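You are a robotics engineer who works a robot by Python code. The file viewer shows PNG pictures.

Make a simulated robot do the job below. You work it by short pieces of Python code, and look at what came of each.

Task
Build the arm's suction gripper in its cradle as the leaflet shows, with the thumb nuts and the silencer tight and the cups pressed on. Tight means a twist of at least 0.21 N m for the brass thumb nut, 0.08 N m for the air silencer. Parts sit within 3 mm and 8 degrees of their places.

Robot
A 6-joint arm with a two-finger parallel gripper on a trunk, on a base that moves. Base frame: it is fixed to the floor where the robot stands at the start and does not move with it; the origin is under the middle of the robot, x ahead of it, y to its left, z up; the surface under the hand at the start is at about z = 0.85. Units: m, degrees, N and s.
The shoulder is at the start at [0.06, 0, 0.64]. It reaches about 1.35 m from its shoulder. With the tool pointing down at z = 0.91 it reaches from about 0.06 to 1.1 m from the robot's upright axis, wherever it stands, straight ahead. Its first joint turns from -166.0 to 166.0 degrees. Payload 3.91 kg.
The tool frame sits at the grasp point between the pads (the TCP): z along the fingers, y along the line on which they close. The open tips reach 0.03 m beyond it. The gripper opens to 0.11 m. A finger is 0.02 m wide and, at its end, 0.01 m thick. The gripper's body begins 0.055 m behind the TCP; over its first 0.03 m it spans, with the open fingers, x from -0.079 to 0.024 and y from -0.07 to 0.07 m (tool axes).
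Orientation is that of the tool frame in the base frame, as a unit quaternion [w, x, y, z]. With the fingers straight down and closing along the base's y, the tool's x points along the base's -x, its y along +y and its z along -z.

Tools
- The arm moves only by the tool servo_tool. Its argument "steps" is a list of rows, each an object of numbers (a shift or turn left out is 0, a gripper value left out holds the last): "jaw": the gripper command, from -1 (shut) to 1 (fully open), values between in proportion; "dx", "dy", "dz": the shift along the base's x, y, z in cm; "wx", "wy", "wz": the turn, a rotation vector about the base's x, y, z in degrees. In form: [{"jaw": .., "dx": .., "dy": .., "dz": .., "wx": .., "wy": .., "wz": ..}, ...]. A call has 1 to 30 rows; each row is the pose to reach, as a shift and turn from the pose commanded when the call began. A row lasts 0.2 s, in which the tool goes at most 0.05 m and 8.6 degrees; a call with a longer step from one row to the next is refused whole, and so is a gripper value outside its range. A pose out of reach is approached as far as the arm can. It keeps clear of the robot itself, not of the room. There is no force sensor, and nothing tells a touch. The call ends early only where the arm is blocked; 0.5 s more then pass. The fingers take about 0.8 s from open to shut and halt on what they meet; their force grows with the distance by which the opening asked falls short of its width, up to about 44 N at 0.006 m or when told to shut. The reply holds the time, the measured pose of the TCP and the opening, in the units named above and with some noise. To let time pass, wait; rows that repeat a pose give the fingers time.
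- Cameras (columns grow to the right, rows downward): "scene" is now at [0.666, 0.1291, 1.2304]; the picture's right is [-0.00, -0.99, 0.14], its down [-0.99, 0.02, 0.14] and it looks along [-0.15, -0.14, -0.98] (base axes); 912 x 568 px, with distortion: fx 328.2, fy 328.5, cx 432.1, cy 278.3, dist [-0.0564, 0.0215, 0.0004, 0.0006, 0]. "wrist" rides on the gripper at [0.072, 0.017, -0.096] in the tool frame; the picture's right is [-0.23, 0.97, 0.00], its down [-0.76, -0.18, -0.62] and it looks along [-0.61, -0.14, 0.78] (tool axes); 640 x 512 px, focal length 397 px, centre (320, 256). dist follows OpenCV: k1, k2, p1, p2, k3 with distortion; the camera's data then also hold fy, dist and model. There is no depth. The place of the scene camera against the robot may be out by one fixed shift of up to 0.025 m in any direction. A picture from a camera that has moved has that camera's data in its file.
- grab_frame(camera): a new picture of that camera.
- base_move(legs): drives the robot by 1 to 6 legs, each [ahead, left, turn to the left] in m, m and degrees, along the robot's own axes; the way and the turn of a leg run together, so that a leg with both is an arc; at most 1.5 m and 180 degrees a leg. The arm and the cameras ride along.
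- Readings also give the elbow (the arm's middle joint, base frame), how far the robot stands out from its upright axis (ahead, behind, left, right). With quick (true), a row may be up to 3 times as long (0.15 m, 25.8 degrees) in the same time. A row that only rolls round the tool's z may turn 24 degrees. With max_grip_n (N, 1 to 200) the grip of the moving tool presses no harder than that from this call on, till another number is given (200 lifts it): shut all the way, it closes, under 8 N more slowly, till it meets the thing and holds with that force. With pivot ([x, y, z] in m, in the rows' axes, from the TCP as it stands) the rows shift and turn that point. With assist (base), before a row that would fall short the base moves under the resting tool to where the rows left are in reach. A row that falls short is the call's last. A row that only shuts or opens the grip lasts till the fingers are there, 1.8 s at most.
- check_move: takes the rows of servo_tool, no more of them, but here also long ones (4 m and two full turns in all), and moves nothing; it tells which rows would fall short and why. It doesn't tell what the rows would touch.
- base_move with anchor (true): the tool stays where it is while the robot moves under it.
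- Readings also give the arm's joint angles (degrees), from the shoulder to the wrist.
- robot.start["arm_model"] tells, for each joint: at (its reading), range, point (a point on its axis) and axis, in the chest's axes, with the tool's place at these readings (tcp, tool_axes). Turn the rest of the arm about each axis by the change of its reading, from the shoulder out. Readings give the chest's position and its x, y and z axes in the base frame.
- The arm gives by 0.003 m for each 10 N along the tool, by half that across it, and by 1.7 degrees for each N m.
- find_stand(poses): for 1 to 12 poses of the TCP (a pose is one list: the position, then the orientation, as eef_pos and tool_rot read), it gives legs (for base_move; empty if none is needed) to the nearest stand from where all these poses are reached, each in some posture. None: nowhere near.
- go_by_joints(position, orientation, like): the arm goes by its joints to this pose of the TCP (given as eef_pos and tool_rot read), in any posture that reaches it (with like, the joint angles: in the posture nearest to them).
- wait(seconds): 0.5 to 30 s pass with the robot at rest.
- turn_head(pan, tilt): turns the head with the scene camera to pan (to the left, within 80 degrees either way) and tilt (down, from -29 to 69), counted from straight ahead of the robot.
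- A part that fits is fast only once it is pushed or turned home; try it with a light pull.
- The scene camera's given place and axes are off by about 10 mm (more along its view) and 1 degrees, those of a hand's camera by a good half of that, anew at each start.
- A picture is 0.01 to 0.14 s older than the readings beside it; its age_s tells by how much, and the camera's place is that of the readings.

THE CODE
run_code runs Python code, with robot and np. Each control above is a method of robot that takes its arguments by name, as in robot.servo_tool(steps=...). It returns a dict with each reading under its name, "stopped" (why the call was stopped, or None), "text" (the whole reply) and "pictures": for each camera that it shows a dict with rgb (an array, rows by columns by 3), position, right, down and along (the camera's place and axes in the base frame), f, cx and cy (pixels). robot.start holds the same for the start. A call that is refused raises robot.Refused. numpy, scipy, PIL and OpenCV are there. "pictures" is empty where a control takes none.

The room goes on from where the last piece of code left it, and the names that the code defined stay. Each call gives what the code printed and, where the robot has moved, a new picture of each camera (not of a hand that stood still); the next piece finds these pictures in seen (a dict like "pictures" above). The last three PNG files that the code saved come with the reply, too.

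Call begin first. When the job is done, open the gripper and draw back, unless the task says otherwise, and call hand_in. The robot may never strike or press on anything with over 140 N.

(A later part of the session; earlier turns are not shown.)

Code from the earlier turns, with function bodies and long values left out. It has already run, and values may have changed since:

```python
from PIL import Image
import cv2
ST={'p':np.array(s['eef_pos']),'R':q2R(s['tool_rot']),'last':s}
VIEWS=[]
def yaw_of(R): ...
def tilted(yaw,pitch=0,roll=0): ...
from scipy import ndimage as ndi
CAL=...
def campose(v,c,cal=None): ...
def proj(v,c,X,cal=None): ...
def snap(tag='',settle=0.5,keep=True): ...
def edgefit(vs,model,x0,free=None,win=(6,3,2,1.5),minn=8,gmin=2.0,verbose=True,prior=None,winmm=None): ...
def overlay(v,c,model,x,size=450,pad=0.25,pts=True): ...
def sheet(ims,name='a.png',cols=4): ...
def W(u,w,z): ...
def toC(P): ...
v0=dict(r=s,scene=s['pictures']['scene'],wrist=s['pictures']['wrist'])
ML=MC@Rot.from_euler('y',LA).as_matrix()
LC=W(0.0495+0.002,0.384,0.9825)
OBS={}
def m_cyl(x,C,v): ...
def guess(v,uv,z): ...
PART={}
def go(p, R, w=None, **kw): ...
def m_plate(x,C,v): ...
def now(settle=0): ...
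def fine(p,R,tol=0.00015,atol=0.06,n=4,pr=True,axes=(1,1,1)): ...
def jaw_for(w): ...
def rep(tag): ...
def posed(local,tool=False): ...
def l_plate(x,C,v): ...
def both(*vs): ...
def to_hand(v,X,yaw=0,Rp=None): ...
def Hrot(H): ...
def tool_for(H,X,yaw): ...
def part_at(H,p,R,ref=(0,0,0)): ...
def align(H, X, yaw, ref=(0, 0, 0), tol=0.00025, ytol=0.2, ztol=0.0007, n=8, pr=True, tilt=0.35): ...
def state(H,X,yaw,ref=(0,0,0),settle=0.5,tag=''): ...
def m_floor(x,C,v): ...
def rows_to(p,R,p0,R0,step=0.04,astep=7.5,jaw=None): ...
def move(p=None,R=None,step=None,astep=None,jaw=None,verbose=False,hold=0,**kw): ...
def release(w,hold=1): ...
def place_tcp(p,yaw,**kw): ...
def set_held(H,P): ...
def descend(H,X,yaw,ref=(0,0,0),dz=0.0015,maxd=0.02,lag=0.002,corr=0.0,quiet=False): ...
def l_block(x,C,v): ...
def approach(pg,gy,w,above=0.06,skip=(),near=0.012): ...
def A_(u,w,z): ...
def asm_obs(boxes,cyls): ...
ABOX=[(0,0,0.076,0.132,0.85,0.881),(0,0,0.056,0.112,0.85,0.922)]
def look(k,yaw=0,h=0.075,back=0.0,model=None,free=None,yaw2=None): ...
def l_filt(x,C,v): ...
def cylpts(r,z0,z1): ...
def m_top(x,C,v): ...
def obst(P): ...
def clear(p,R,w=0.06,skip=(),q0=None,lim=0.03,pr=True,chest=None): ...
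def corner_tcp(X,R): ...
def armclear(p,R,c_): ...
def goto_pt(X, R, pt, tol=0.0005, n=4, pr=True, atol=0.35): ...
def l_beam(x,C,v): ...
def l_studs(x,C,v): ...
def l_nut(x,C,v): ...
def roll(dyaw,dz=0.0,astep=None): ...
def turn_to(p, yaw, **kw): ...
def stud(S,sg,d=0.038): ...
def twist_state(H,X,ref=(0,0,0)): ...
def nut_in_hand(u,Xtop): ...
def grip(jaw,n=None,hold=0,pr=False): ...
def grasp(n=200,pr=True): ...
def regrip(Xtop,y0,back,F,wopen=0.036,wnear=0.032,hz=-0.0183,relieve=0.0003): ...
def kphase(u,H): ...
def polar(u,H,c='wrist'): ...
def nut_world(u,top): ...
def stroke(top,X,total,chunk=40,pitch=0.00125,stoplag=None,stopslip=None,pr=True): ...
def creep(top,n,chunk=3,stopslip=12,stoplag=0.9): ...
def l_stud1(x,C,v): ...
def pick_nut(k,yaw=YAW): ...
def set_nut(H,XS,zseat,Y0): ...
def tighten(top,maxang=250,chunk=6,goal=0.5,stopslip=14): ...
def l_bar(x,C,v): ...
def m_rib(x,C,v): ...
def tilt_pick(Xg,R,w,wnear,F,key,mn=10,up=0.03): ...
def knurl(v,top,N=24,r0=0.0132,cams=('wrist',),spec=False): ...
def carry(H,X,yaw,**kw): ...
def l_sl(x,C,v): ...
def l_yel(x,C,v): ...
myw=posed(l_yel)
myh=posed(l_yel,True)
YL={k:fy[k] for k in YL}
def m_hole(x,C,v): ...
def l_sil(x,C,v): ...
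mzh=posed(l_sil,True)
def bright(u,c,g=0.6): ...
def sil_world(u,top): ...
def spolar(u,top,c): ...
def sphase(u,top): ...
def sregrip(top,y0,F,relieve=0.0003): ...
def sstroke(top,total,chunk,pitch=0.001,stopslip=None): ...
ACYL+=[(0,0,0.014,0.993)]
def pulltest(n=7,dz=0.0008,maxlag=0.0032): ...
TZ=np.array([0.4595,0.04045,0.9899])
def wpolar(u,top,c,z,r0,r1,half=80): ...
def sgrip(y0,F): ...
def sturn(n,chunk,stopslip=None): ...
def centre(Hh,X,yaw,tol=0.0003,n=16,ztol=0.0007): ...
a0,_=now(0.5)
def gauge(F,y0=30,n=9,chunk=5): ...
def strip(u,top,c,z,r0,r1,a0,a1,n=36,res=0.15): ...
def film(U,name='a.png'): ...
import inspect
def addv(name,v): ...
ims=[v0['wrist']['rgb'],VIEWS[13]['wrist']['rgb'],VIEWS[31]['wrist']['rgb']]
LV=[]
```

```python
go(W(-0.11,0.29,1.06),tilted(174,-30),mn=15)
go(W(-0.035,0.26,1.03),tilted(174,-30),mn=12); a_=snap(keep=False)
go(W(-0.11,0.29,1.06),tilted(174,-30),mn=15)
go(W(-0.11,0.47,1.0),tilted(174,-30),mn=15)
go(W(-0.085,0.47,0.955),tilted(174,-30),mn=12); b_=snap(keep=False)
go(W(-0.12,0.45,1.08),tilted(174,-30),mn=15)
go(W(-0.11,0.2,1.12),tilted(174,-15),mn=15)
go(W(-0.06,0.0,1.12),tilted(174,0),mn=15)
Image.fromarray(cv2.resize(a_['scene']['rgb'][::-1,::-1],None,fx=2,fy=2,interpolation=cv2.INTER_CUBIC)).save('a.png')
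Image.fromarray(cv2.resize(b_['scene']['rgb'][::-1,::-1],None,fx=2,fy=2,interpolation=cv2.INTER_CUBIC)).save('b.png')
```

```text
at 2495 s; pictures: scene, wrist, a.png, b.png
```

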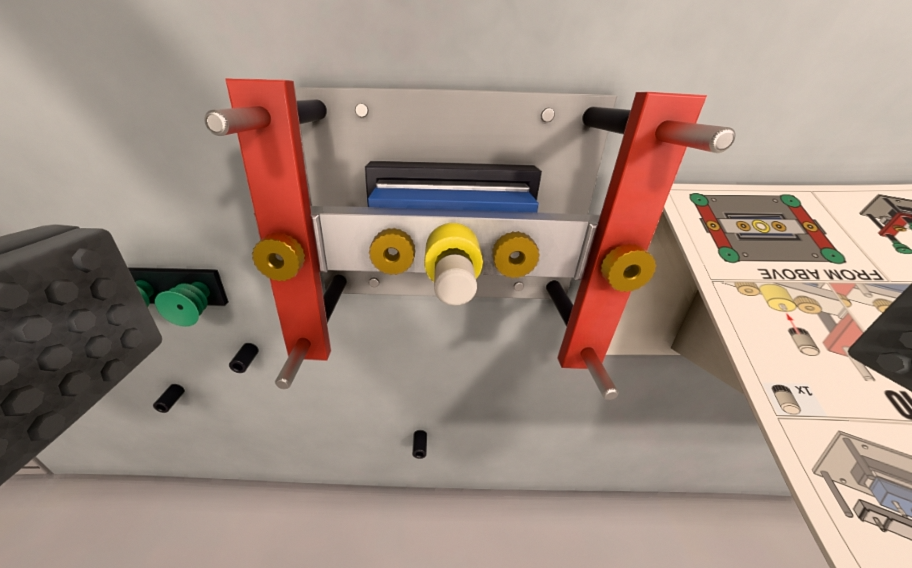

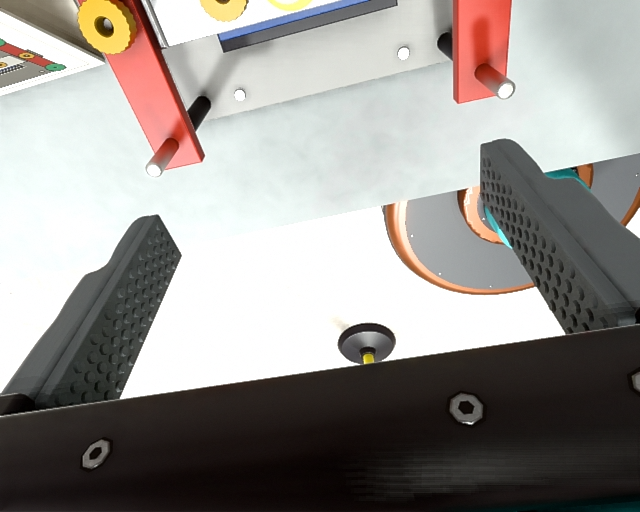

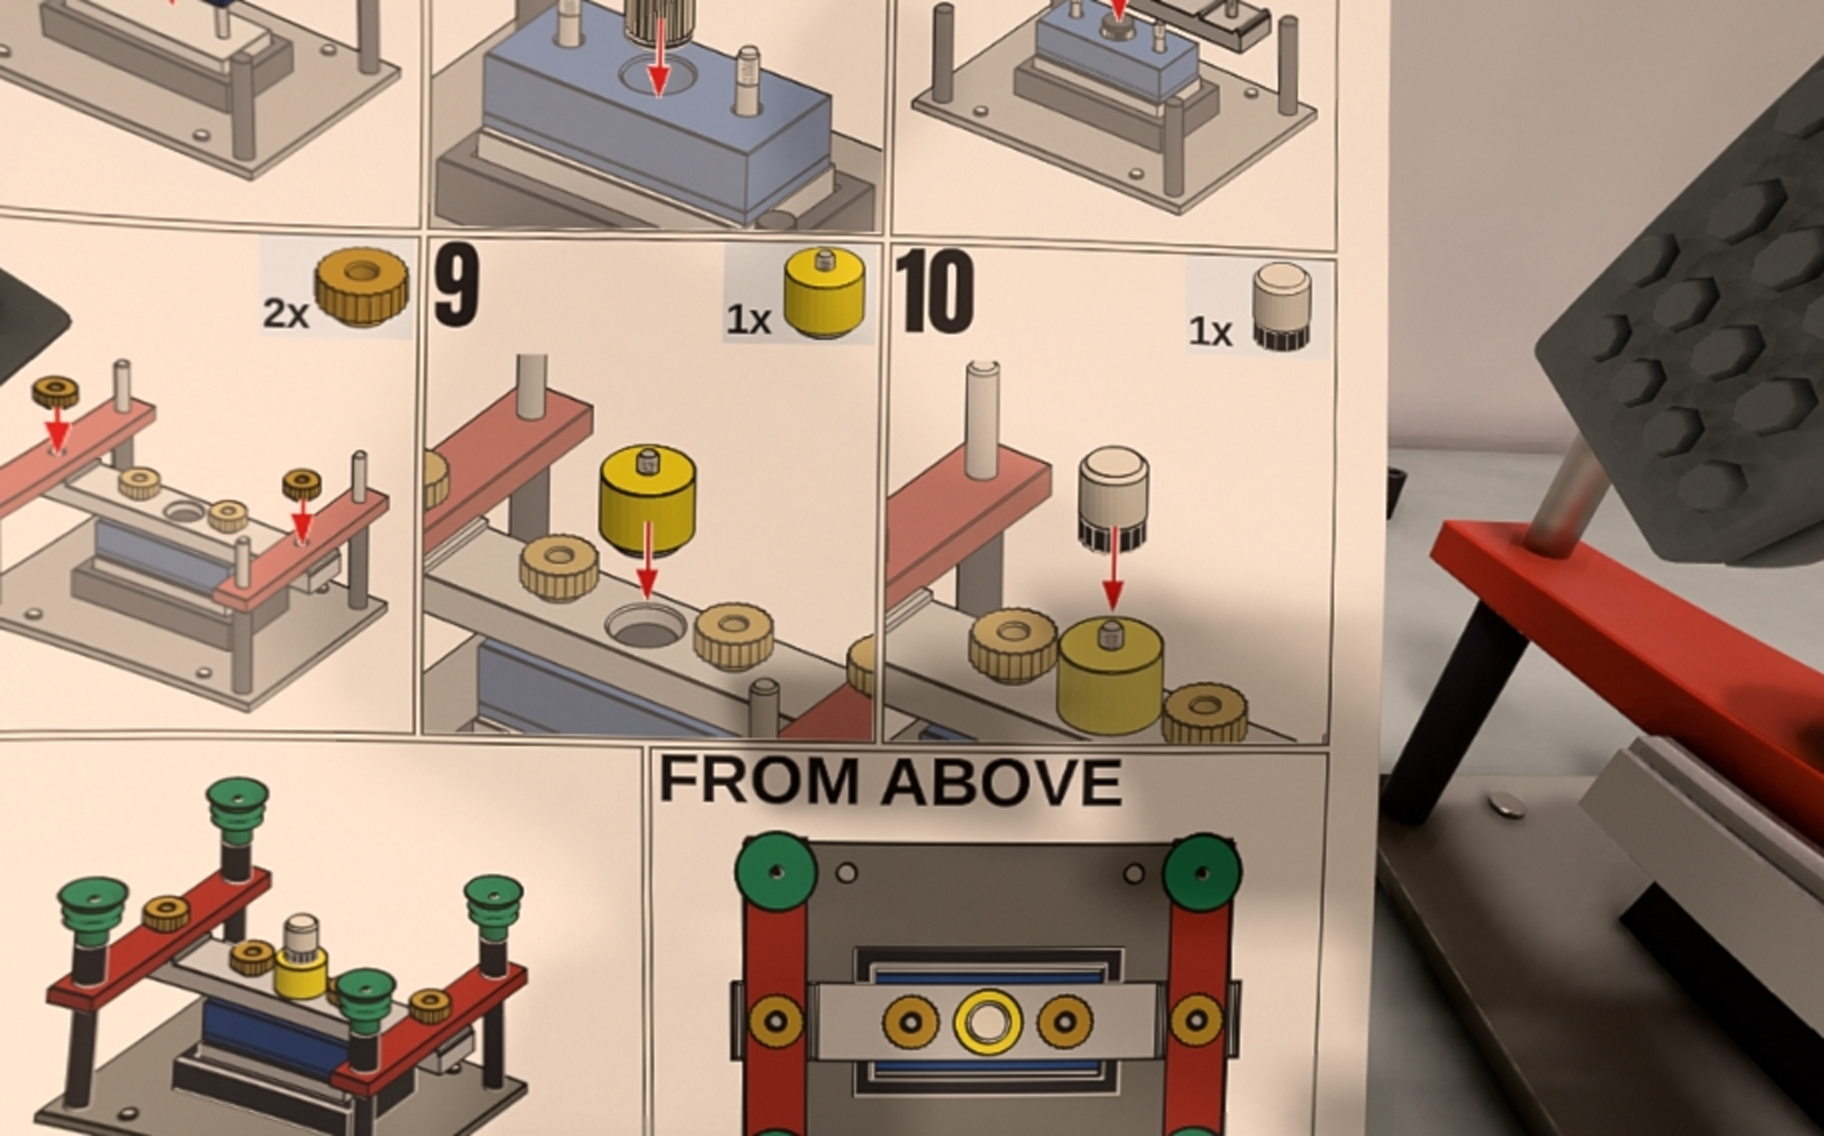

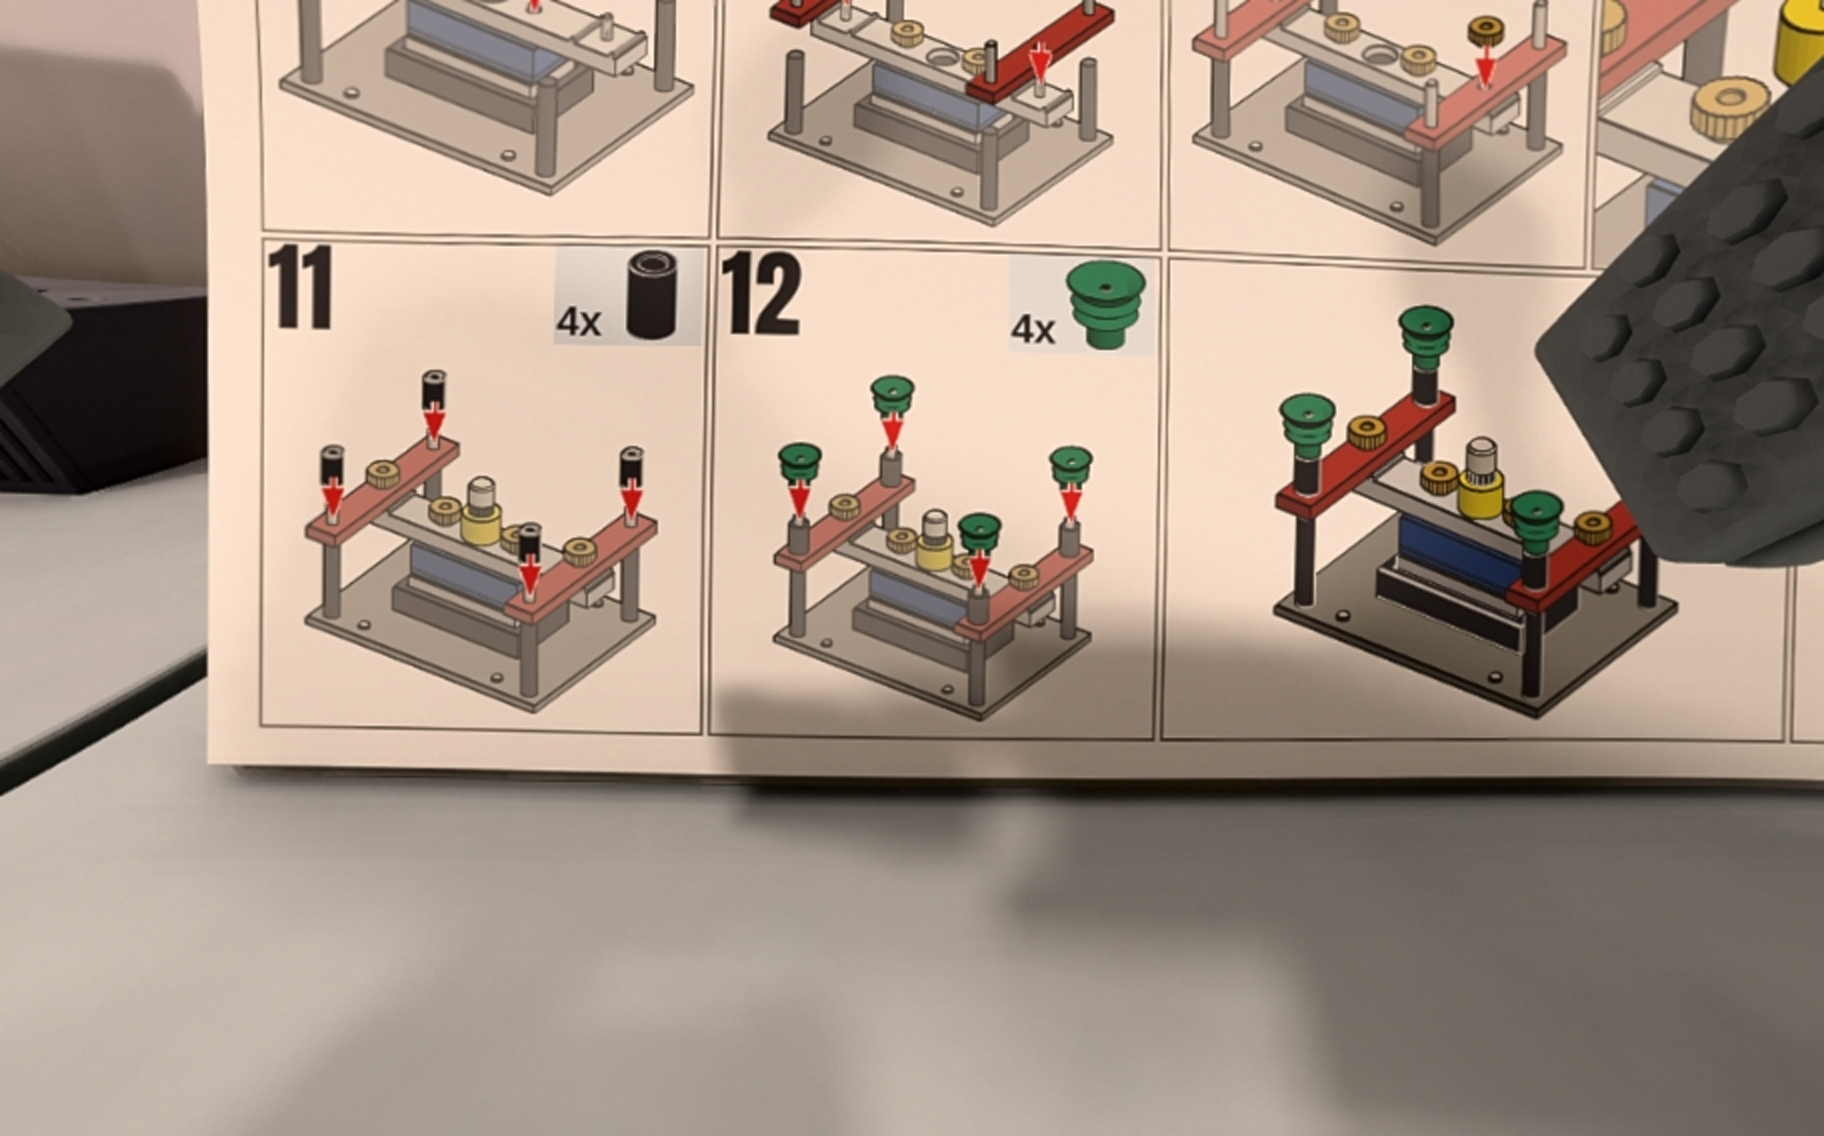

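```python
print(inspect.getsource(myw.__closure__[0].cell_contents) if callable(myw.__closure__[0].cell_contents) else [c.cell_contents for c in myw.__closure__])
YT=np.array([0.4595,0.04045,0.9615])
turn_to(np.r_[YT[:2],1.06],84,jaw=jaw_for(0.05))
go(np.r_[YT[:2],1.0],tilted(84),skip=('fing-asm',),step=0.015)
u=snap(keep=False)
f=edgefit(both(u),myw,dict(x=YT[0],y=YT[1],z=YT[2],yaw=0),free=['x','y','z'],win=(6,3,2,1.5))
print(sil_world(u,TZ))
sheet([overlay(u,c,myw,f) for c in ('scene','wrist')])
```

```text
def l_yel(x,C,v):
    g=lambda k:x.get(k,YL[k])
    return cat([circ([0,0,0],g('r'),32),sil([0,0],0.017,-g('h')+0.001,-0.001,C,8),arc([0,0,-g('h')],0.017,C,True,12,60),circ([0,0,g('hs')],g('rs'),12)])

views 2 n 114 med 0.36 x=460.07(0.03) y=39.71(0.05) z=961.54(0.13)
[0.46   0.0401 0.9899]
at 2500 s; pictures: scene, wrist, a.png
```

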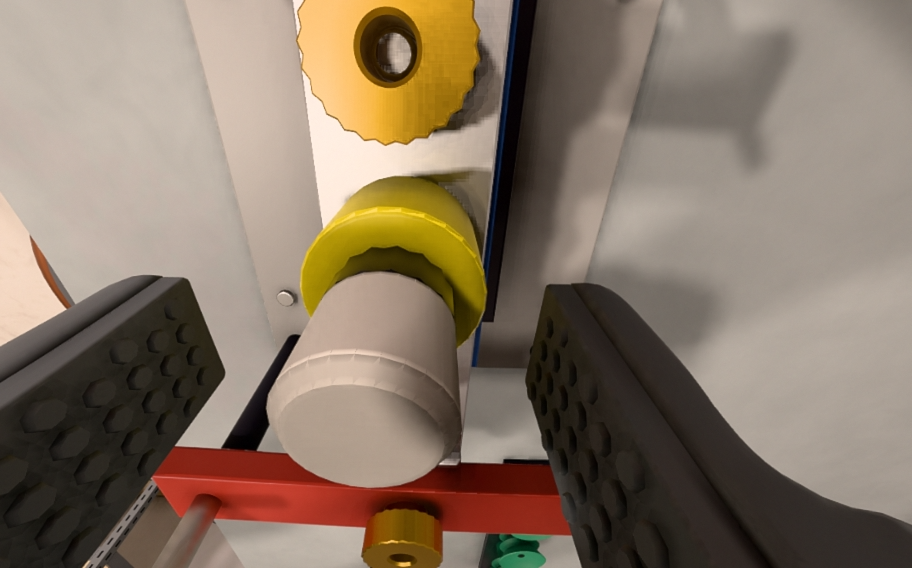

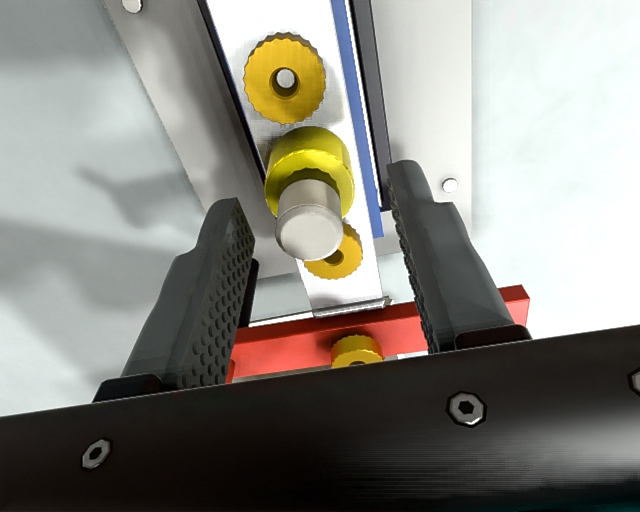

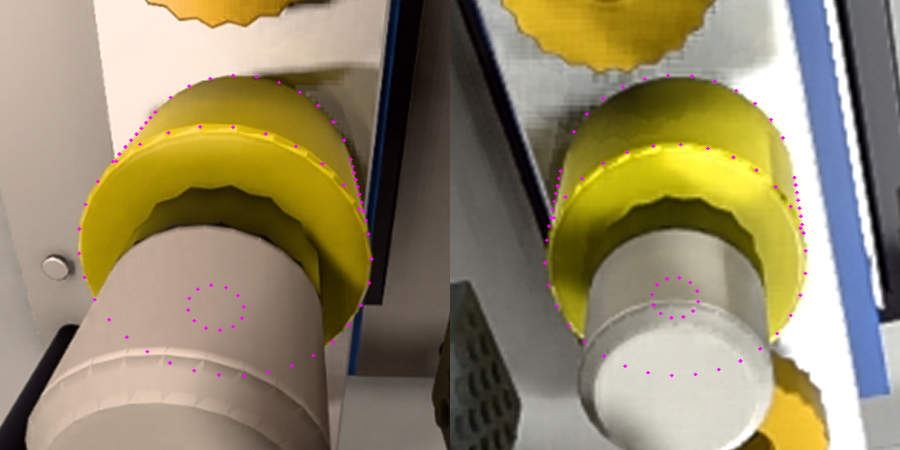

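```python
print(YL)
go(np.r_[YT[:2],1.04],tilted(84),skip=('fing-asm',),step=0.015); u2=snap(keep=False)
NW={}
for s in (1,-1):
    try:
        r_=nut_world(u2,W(0,0.038*s,0.9535)); print(s,r_); NW[s]=r_
    except Exception as e: print('err',e)
```

```text
{'r': np.float64(0.016895588589146925), 'h': np.float64(0.022860987041394172), 'hs': np.float64(0.007523888316460733), 'rs': np.float64(0.0029044821007438693)}
1 [0.4637 0.0783 0.9533]
-1 [0.4553 0.0031 0.9531]
at 2502 s; pictures: scene, wrist
```

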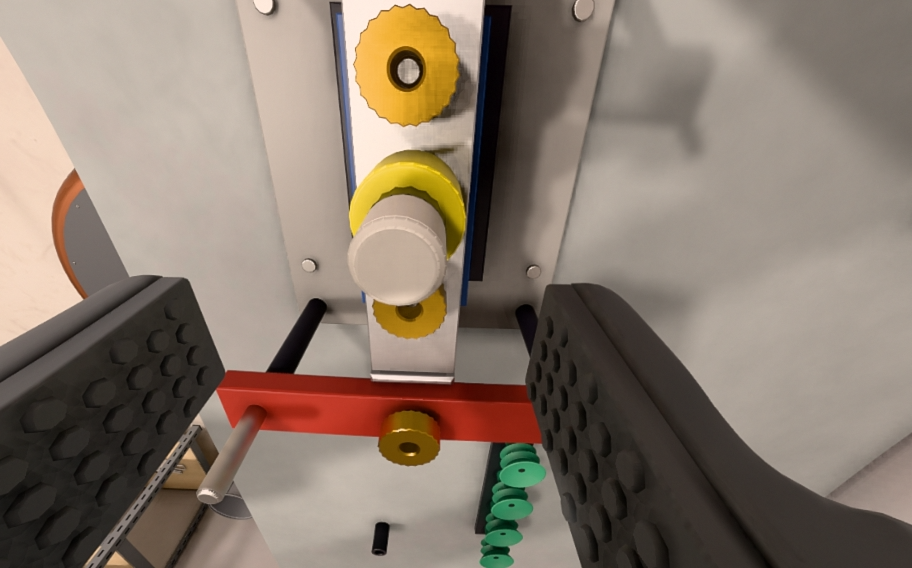

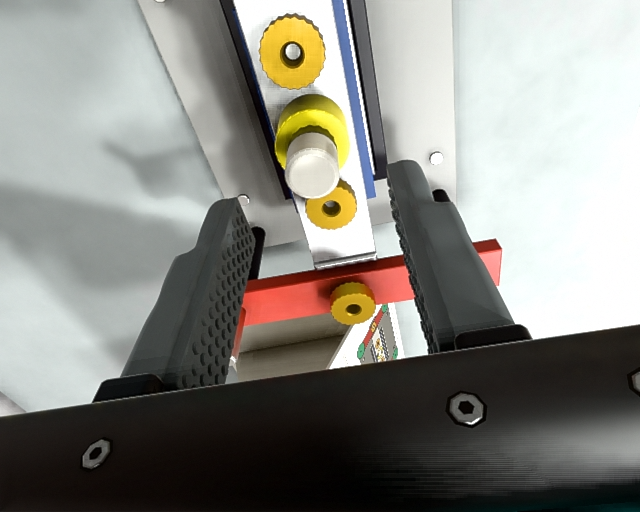

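```python
AX=(NW[1]+NW[-1])/2; print(AX)
yt=np.array([f['x'],f['y'],f['z']])
go(np.r_[yt[:2],0.99],tilted(84),skip=('fing-asm',),step=0.015)
Hy0=dict(x=0,y=0.0002,z=-0.0133,yaw=0)
align(Hy0,yt,84,tol=0.0003,ytol=1,n=6,ztol=0.0008,tilt=0.3)
grip(jaw_for(0.040)); grasp(200)
u=snap(keep=False); print(((ST['p']-u['p'])*1000).round(2))
out=[]
for i in range(8):
    move(ST['p']+[0,0,0.001 if i<4 else 0.004]); a,Ra=now(0.5); out.append('%.1f|%.1f'%((a[2]-u['p'][2])*1000,(ST['p']-a)[2]*1000))
    if (ST['p']-a)[2]>0.0018: break
print(out)
u=snap(keep=False)
fh=edgefit(both(u),myh,dict(x=0,y=0,z=-0.0133,yaw=0,tx=0,ty=0),free=['x','y','z'],win=(6,3,2,1.5))
fs=edgefit(both(u),mzh,dict(x=0,y=0,z=-0.0133+0.0284,yaw=0,tx=0,ty=0),free=['x','y','z'],win=(6,3,2,1.5))
sheet([overlay(u,c,myh,fh) for c in ('scene','wrist')]+[overlay(u,c,mzh,fs) for c in ('scene','wrist')])
```

```text
[0.4595 0.0407 0.9532]
align 6 err mm [-0.2  -0.47  0.14] deg [ 0.32 -0.43  0.05] cmd-act [ 1.13  0.05 -1.88]
holding 0.0322
[ 1.56 -0.37 -1.6 ]
['-0.0|-0.6', '-0.0|0.4', '-0.0|1.4', '-0.0|2.4']
views 2 n 85 med 0.53 x=-0.10(0.05) y=-0.24(0.05) z=-12.83(0.07)
views 2 n 80 med 0.36 x=-0.14(0.05) y=0.29(0.04) z=15.28(0.05)
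at 2516 s; pictures: scene, wrist, a.png
```

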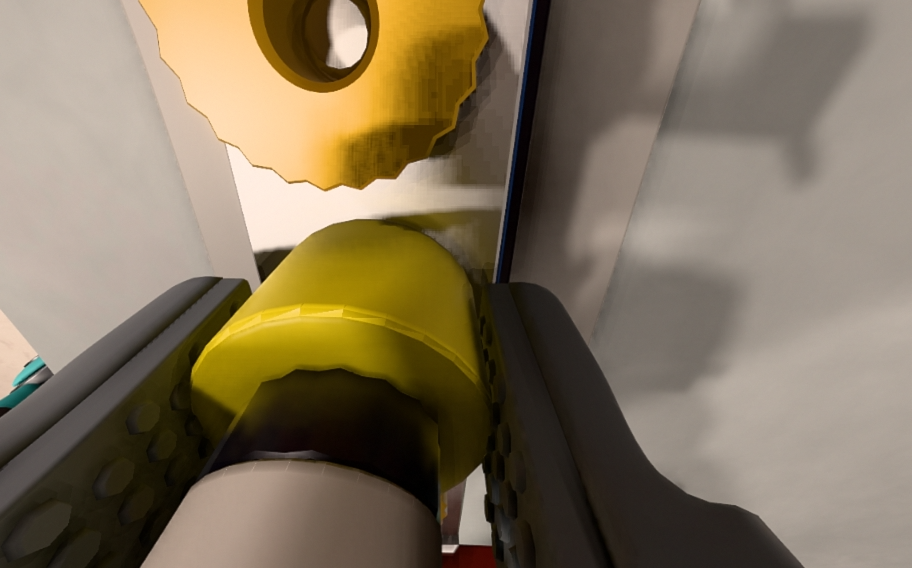

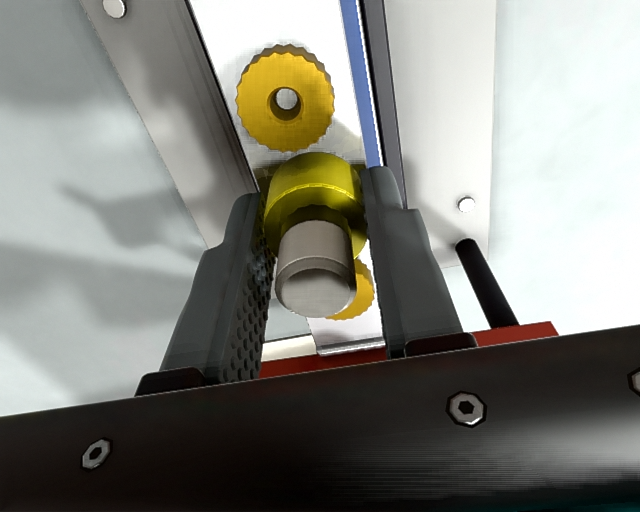

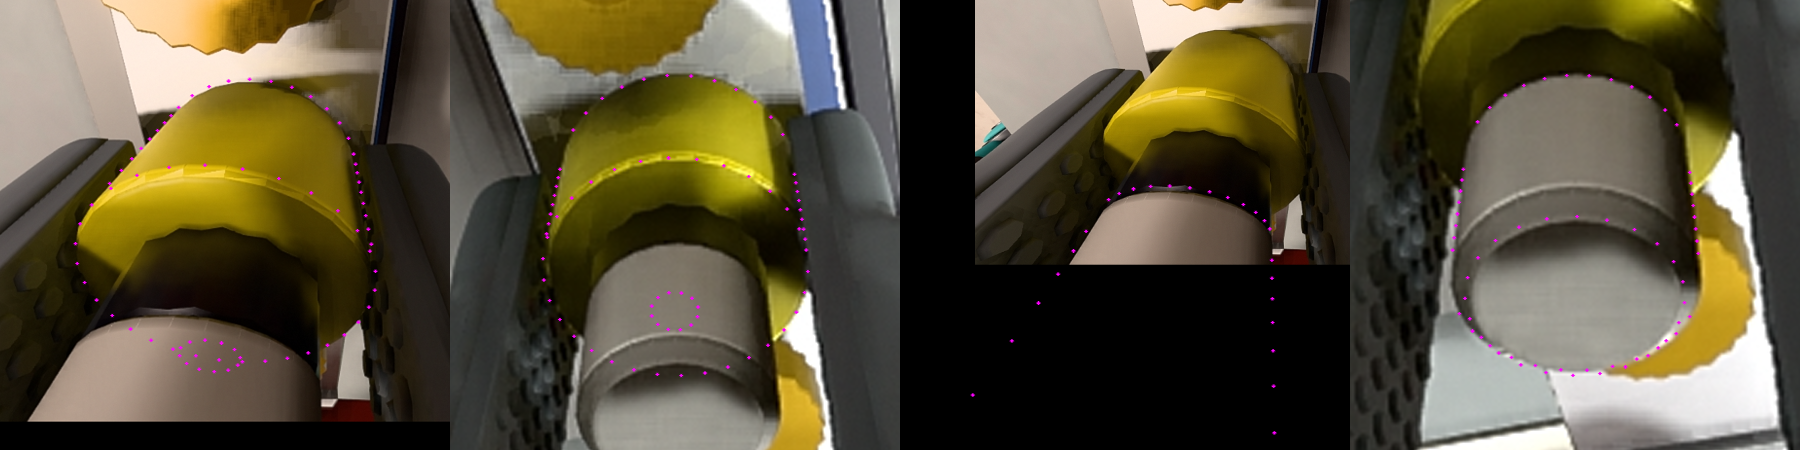

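```python
a0,_=now(0.3)
move(np.r_[ST['p'][:2],a0[2]-0.0014],step=0.003)
out=[]
for i in range(6):
    move(ST['p']-[0,0,0.001]); a,Ra=now(0.5); out.append('%.2f|%.1f'%((a[2]-a0[2])*1000,(ST['p']-a)[2]*1000))
print(out)
move(np.r_[ST['p'][:2],a[2]-0.0014],step=0.003); now(0.5)
release(0.05)
move(np.r_[ST['p'][:2],1.0],step=0.012)
u=snap(keep=False)
f=edgefit(both(u),myw,dict(x=YT[0],y=YT[1],z=YT[2],yaw=0),free=['x','y','z'],win=(6,3,2,1.5))
print(sil_world(u,TZ))
def yphase(u,top,c='scene',n=28):
    C,_=campose(u,c); ac=np.arctan2(C[1]-top[1],C[0]-top[0]); a=ac+np.radians(np.arange(-50,50,0.5)); rr=np.linspace(0.0160,0.0169,7)
    P=np.array(top)+np.stack([np.cos(a)[:,None]*rr,np.sin(a)[:,None]*rr,np.full((len(a),7),0.0)],-1)
    uv=proj(u,c,P).astype(np.float32); im=cv2.remap(u[c]['rgb'].astype(np.float32),uv[...,0],uv[...,1],cv2.INTER_CUBIC)
    y=np.log(im[...,:2].mean(-1)+15); y=(y-ndi.uniform_filter1d(y,26,axis=0,mode='nearest'))*np.hanning(len(a))[:,None]
    return (y*np.exp(1j*n*a)[:,None]).sum(0)
for c in ('scene','wrist'):
    z=yphase(u,[f['x'],f['y'],f['z']],c); print(c,(np.degrees(np.angle(z))/28).round(1),abs(z).round(2))
print(sphase(u,TZ))
```

```text
Traceback (most recent call last):
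  File "code133", line 1, in <module>
    a0,_=now(0.3)
         ~~~^^^^^
  File "code24", line 3, in now
    if settle: upd(robot.wait(seconds=settle))
                   ~~~~~~~~~~^^^^^^^^^^^^^^^^
Refused: 0.3 is not a number from 0.5 to 30
at 2516 s; pictures: none, as the robot has not moved
```

```python
a0,_=now(0.5)
move(np.r_[ST['p'][:2],a0[2]-0.0014],step=0.003)
out=[]
for i in range(6):
    move(ST['p']-[0,0,0.001]); a,Ra=now(0.5); out.append('%.2f|%.1f'%((a[2]-a0[2])*1000,(ST['p']-a)[2]*1000))
print(out)
move(np.r_[ST['p'][:2],a[2]-0.0014],step=0.003); now(0.5)
release(0.05)
move(np.r_[ST['p'][:2],1.0],step=0.012)
u=snap(keep=False)
f=edgefit(both(u),myw,dict(x=YT[0],y=YT[1],z=YT[2],yaw=0),free=['x','y','z'],win=(6,3,2,1.5))
print(sil_world(u,TZ))
def yphase(u,top,c='scene',n=28):
    C,_=campose(u,c); ac=np.arctan2(C[1]-top[1],C[0]-top[0]); a=ac+np.radians(np.arange(-50,50,0.5)); rr=np.linspace(0.0160,0.0169,7)
    P=np.array(top)+np.stack([np.cos(a)[:,None]*rr,np.sin(a)[:,None]*rr,np.full((len(a),7),0.0)],-1)
    uv=proj(u,c,P).astype(np.float32); im=cv2.remap(u[c]['rgb'].astype(np.float32),uv[...,0],uv[...,1],cv2.INTER_CUBIC)
    y=np.log(im[...,:2].mean(-1)+15); y=(y-ndi.uniform_filter1d(y,26,axis=0,mode='nearest'))*np.hanning(len(a))[:,None]
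    return (y*np.exp(1j*n*a)[:,None]).sum(0)
for c in ('scene','wrist'):
    z=yphase(u,[f['x'],f['y'],f['z']],c); print(c,(np.degrees(np.angle(z))/28).round(1),abs(z).round(2))
print(sphase(u,TZ))
```

```text
['-0.01|-2.4', '-0.01|-3.4', '-0.02|-4.4', '-0.02|-5.4', '-0.02|-6.4', '-0.02|-7.4']
views 2 n 112 med 0.37 x=459.82(0.04) y=40.00(0.05) z=961.50(0.12)
[0.4598 0.0401 0.9903]
scene [3.4 5.4 6.  4.8 3.1 2.  1.5] [0.36 0.63 1.79 2.14 3.9  4.5  2.38]
wrist [ 5.9  4.2  2.7  1.8  1.2  0.7 -0.4] [1.26 1.73 2.94 4.23 4.27 2.84 1.79]
(np.float64(14.97404551662008), np.float64(4.639884839995436))
at 2525 s; pictures: scene, wrist
```

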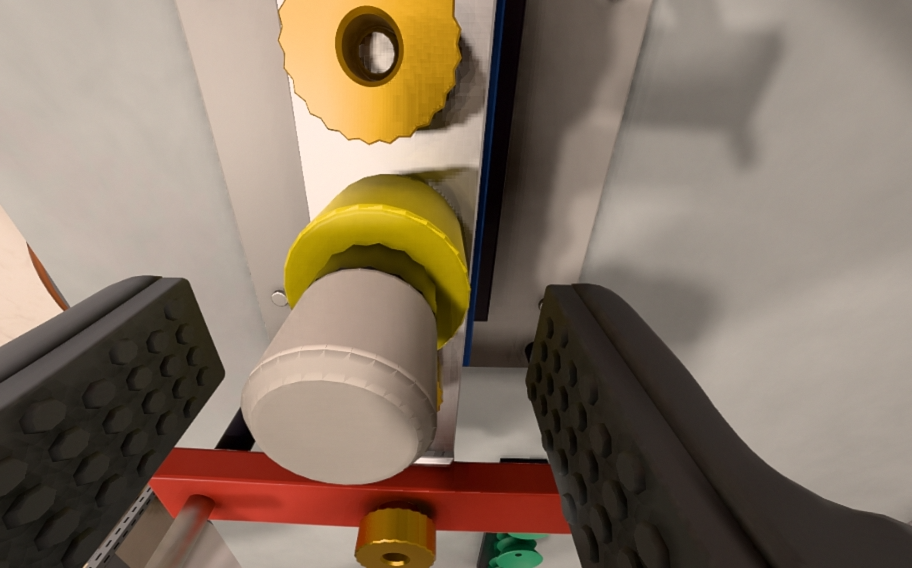

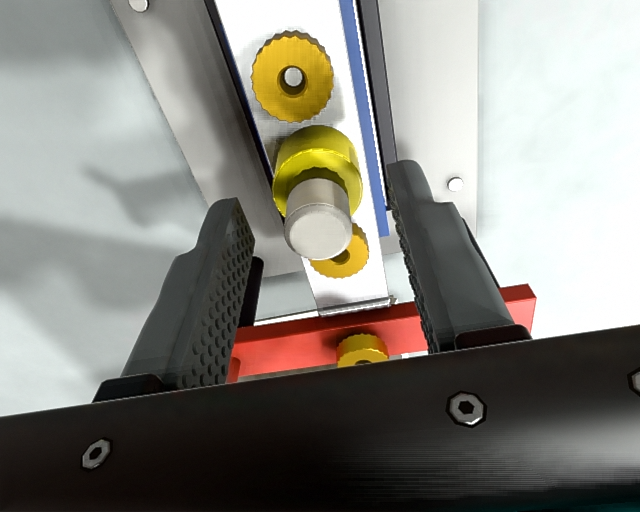

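```python
TZ=np.array([0.4598,0.0401,0.9899]); YT=np.array([0.4598,0.0400,0.9615])
align(dict(x=0,y=0.0002,z=-0.0095,yaw=0),TZ,84,tol=0.00025,ytol=3,n=8,ztol=0.0006,tilt=0.3)
def phases(u):
    k=(sphase(u,TZ)[0]+yaw_of(u['R']))%22.5
    z=yphase(u,YT,'scene'); zw=yphase(u,YT,'wrist')
    return k,np.degrees(np.angle(z[4:6].sum()))/28,np.degrees(np.angle(zw[3:5].sum()))/28
ua=snap(keep=False); print('free',((ST['p']-ua['p'])*1000).round(2),(ua['R']*ST['R'].inv()).as_rotvec(degrees=True).round(2),np.round(phases(ua),1))
grip(jaw_for(0.027)); grasp(14)
ua=snap(keep=False); print('held',((ST['p']-ua['p'])*1000).round(2),(ua['R']*ST['R'].inv()).as_rotvec(degrees=True).round(2),np.round(phases(ua),1),(sil_world(ua,TZ)-TZ)*1000)
d,v=pulltest(n=4,dz=0.0008,maxlag=0.0026)
ua=snap(keep=False); print('after',((ST['p']-ua['p'])*1000).round(2),np.round(phases(ua),1),(sil_world(ua,TZ)-TZ)*1000)
```

```text
align 1 err mm [-0.01  0.16 -0.25] deg [0.17 0.03 0.18] cmd-act [ 1.23  0.76 -1.66]
free [ 1.23  0.76 -1.66] [-0.18  0.77 -0.18] [8.8 2.8 1.7]
holding 0.0213
held [ 1.11  0.57 -1.8 ] [-0.34  1.03 -0.13] [9.4 2.8 2.3] [0.2396 0.0424 0.4329]
pull cmd:act 0.8:0.01 1.6:0.01 2.4:1.90
after [ 0.84  0.47 -1.99] [9.2 3.7 2.3] [0.5277 0.0732 0.4195]
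at 2534 s; pictures: scene, wrist
```

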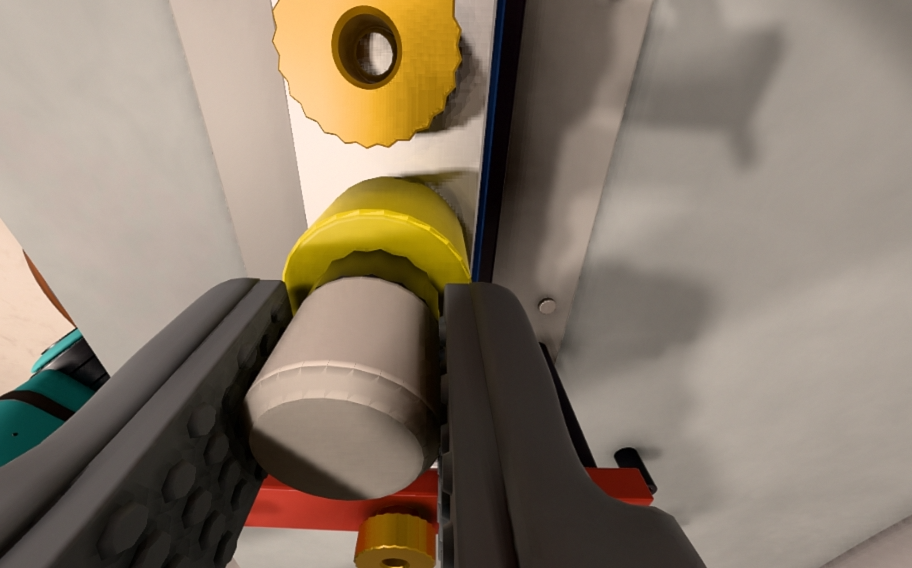

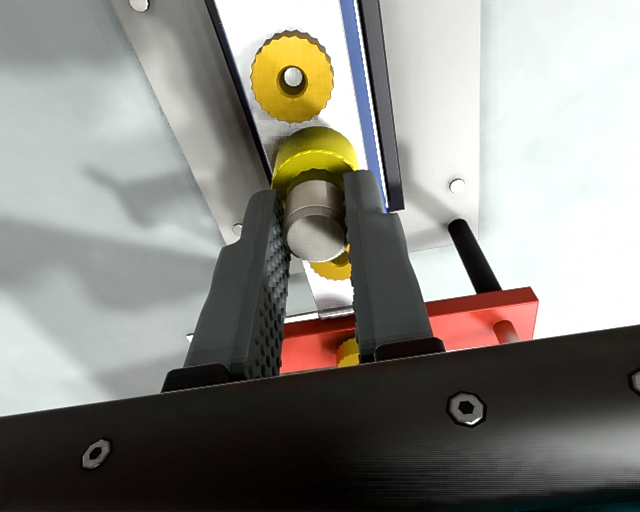

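```python
def ytop(u):
    f=edgefit(both(u),myw,dict(x=YT[0],y=YT[1],z=YT[2],yaw=0),free=['x','y','z'],win=(6,3,2,1.5),verbose=False); return np.array([f['x'],f['y'],f['z']])
def track(u,u0,t0,fn):
    # fit from two starts (part stayed / part rose with the hand)
    return [fn(u,t0+[0,0,d]) for d in (0,u['p'][2]-u0['p'][2])]
def yw(u,t):
    f=edgefit(both(u),myw,dict(x=t[0],y=t[1],z=t[2],yaw=0),free=['x','y','z'],win=(10,6,3,2,1.5),verbose=False); return np.array([f['x'],f['y'],f['z']])
def weakpull(part,F,up=0.0045,yaw=84):
    if ST['hold']: release(ST['hold']+0.012)
    if part=='s':
        grip(jaw_for(0.031)) if ST['last']['width']<0.031 else None
        align(dict(x=0,y=0.0002,z=-0.0095,yaw=0),TZ,yaw,tol=0.00025,ytol=3,n=8,ztol=0.0006,tilt=0.3,pr=False); grip(jaw_for(0.027))
    else:
        grip(jaw_for(0.046)); align(Hy0,YT,yaw,tol=0.00025,ytol=3,n=8,ztol=0.0008,tilt=0.3,pr=False); grip(jaw_for(0.040))
    uf=snap(keep=False); grasp(F,False); u0=snap(keep=False); t0=yw(u0,YT); c0=ST['p'].copy(); ST['hold']=ST['last']['width']
    move(c0+[0,0,up],step=0.001); u=snap(keep=False)
    r=track(u,u0,t0,yw)
    print(part,F,'w %.4f'%ST['hold'],'grip shift',((u0['p']-uf['p'])*1000).round(2),(u0['R']*uf['R'].inv()).as_rotvec(degrees=True).round(2),'yellow',((t0-YT)*1000).round(2),'hand rose %.2f'%((u['p']-u0['p'])[2]*1000),'yellow rose',[round(float((x-t0)[2]*1000),2) for x in r])
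    move(c0,step=0.001); now(0.5); release(ST['hold']+0.012)
    return u0,u
A1=weakpull('s',4)
A2=weakpull('y',4)
move(np.r_[ST['p'][:2],0.998],step=0.012)
A3=weakpull('s',4)
sheet([x['scene']['rgb'][100:568,200:650] for A in (A1,A2,A3) for x in A],cols=4)
```

```text
s 4 w 0.0214 grip shift [0.79 0.09 0.29] [-0.11  0.12 -0.  ] yellow [0.64 0.08 0.59] hand rose 3.71 yellow rose [3.16, 3.56]
y 4 w 0.0331 grip shift [ 0.11 -0.11 -0.08] [-0.19 -0.29 -0.02] yellow [ 0.23 -0.11 -0.12] hand rose 3.79 yellow rose [1.69, 3.78]
s 4 w 0.0216 grip shift [-0.3   0.02 -0.35] [ 0.34  0.03 -0.  ] yellow [0.11 0.05 0.72] hand rose 3.93 yellow rose [0.06, 2.04]
at 2575 s; pictures: scene, wrist, a.png
```

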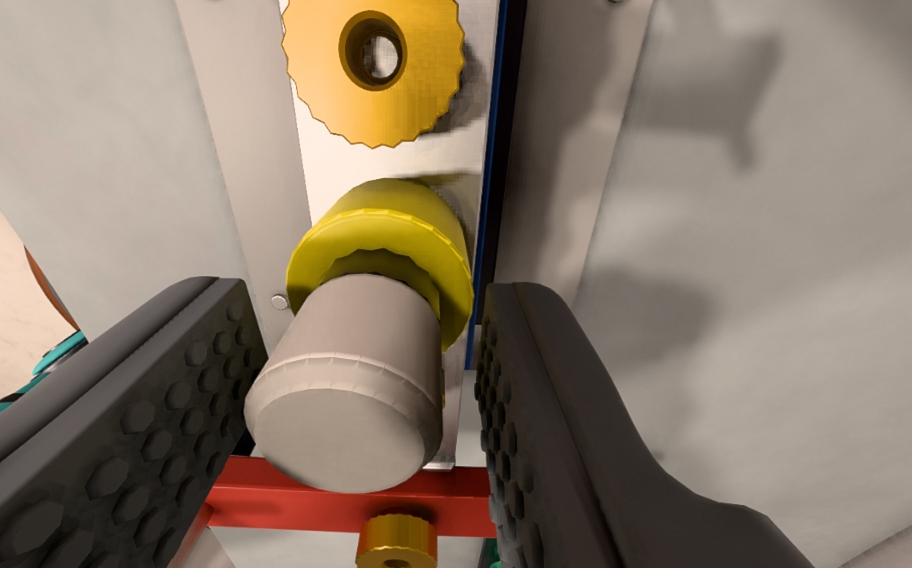

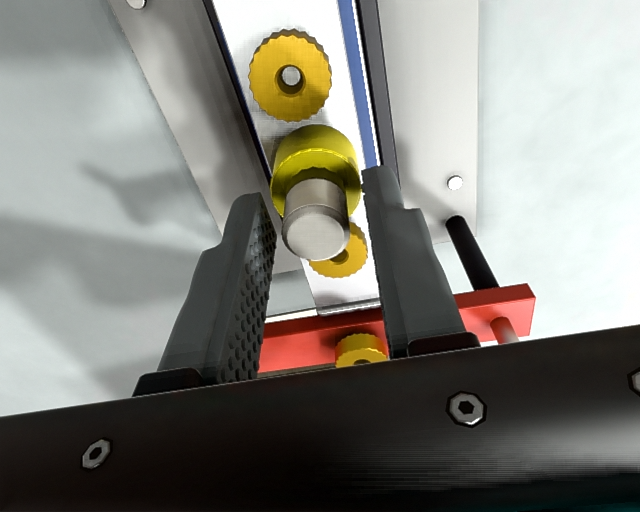

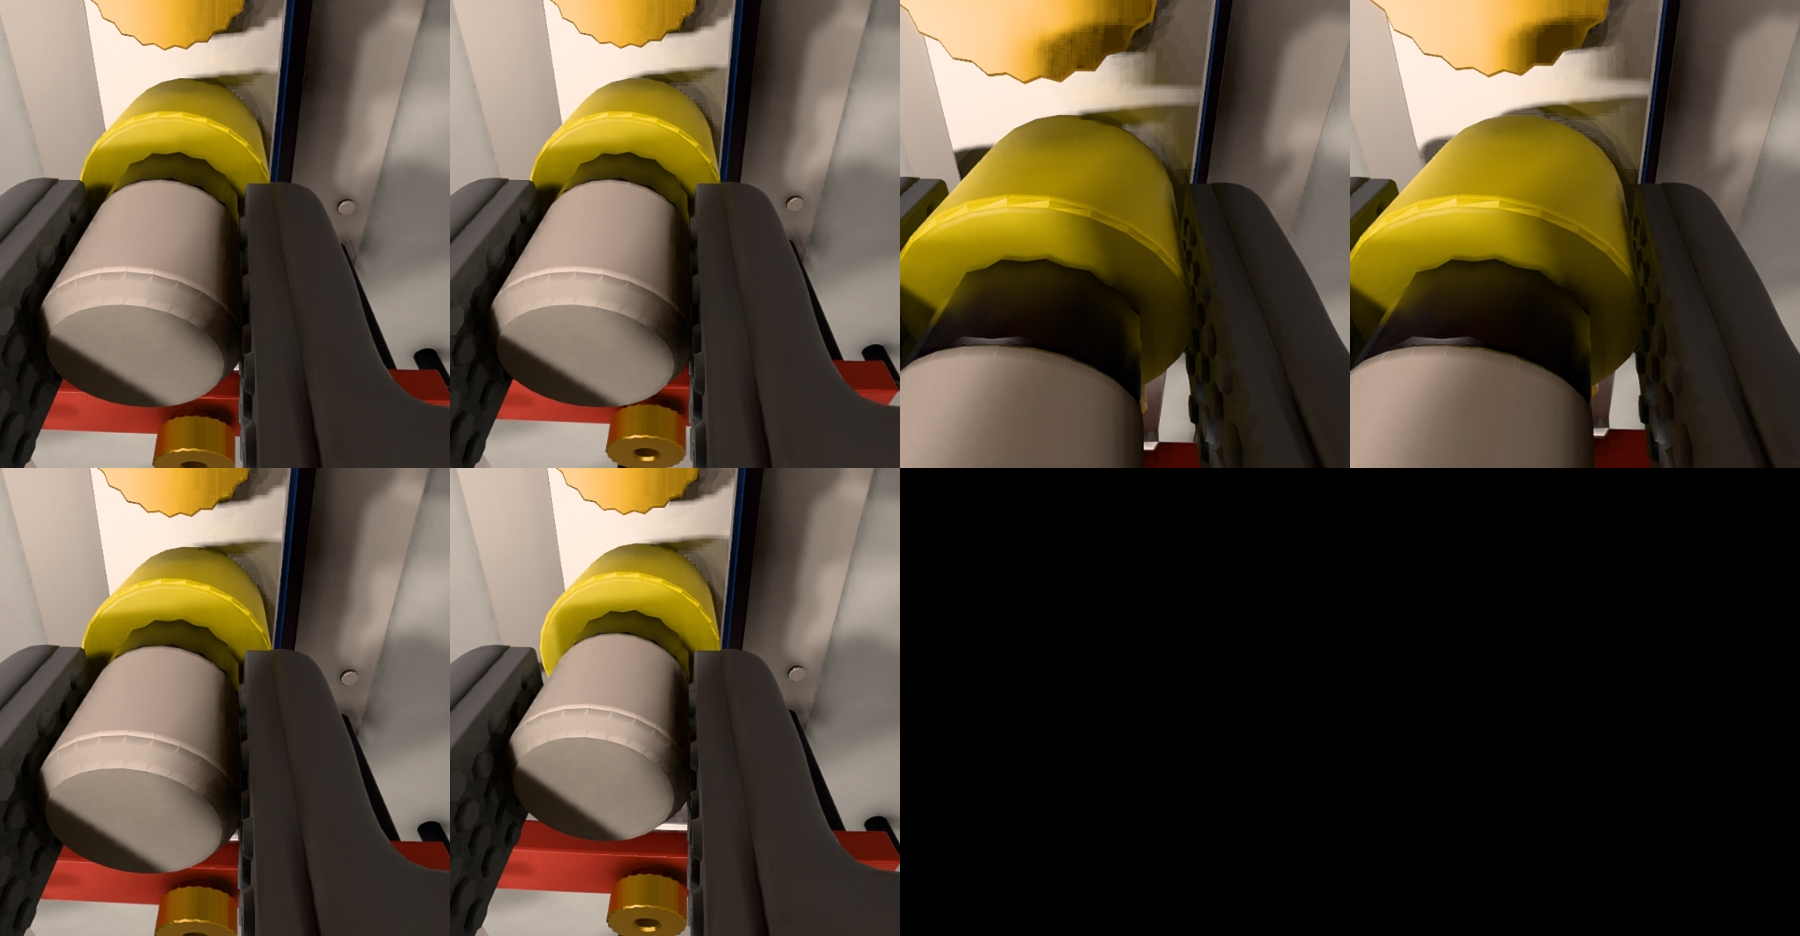

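```python
Hs2=dict(x=0,y=0.0002,z=-0.0095,yaw=0)
def dph(a,b): 
    return np.array([(a[0]-b[0]+11.25)%22.5-11.25,(a[1]-b[1]+6.43)%12.857-6.43,(a[2]-b[2]+6.43)%12.857-6.43])
def twist(F,y0=90,n=5,ch=3.0,stop=4.0):
    if ST['hold']: release(0.031)
    if abs(yaw_of(ST['R'])-y0)>1: roll((y0-yaw_of(ST['R'])+180)%360-180,astep=10)
    align(Hs2,TZ,y0,tol=0.00022,ytol=3,n=10,ztol=0.0006,tilt=0.25,pr=False); grip(jaw_for(0.026))
    uf=snap(keep=False); grasp(F,False); u=snap(keep=False); p0=phases(u); pf=phases(uf); tot=np.zeros(3); U=[u]
    print('F',F,'grip shift',((u['p']-uf['p'])*1000).round(2),(u['R']*uf['R'].inv()).as_rotvec(degrees=True).round(2),'phases',np.round(pf,1),np.round(p0,1),'lag0 %.2f'%(u['R']*ST['R'].inv()).as_rotvec(degrees=True)[2])
    out=[]
    for i in range(n):
        roll(-ch); u=snap(keep=False); p=phases(u); tot+=dph(p,p0); p0=p; U.append(u)
        out.append('hand %.1f lag %.2f sil %.1f yel %.1f/%.1f'%((u['R']*U[0]['R'].inv()).as_rotvec(degrees=True)[2],(u['R']*ST['R'].inv()).as_rotvec(degrees=True)[2],*tot))
        if tot[1]<-stop and tot[2]<-stop: break
    print('  '+' | '.join(out)); print('  yellow at',((yw(u,YT)-YT)*1000).round(2))
    release(0.031); return tot,U
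for F in (6,9,12):
    tot,U=twist(F)
    if tot[1]<-4: break
film(U)
```

```text
F 6 grip shift [-0.53 -0.3   0.35] [-0.06  0.12 -0.03] phases [7.8 1.8 0.4] [7.5 1.2 0.6] lag0 -0.46
  hand -2.4 lag 0.13 sil 0.2 yel 0.1/0.0 | hand -5.5 lag 0.05 sil 0.1 yel -0.0/-0.1 | hand -8.7 lag -0.14 sil 0.2 yel 0.5/-0.7 | hand -11.6 lag -0.04 sil -0.2 yel 0.1/-0.8 | hand -14.5 lag -0.00 sil -0.4 yel 0.0/-1.2
  yellow at [0.13 0.11 0.59]
F 9 grip shift [-0.08  0.99 -0.48] [-0.16 -0.32  0.  ] phases [ 7.4  1.  -0.1] [ 6.6  1.3 -0.6] lag0 -0.30
  hand -2.9 lag -0.17 sil -0.9 yel -1.9/-0.3 | hand -5.8 lag -0.09 sil -1.8 yel -2.6/-1.7 | hand -8.7 lag 0.02 sil -3.3 yel -4.0/-3.5 | hand -11.8 lag -0.13 sil -4.9 yel -5.3/-5.6
  yellow at [-0.1   0.02  1.24]
at 2609 s; pictures: scene, wrist, a.png
```

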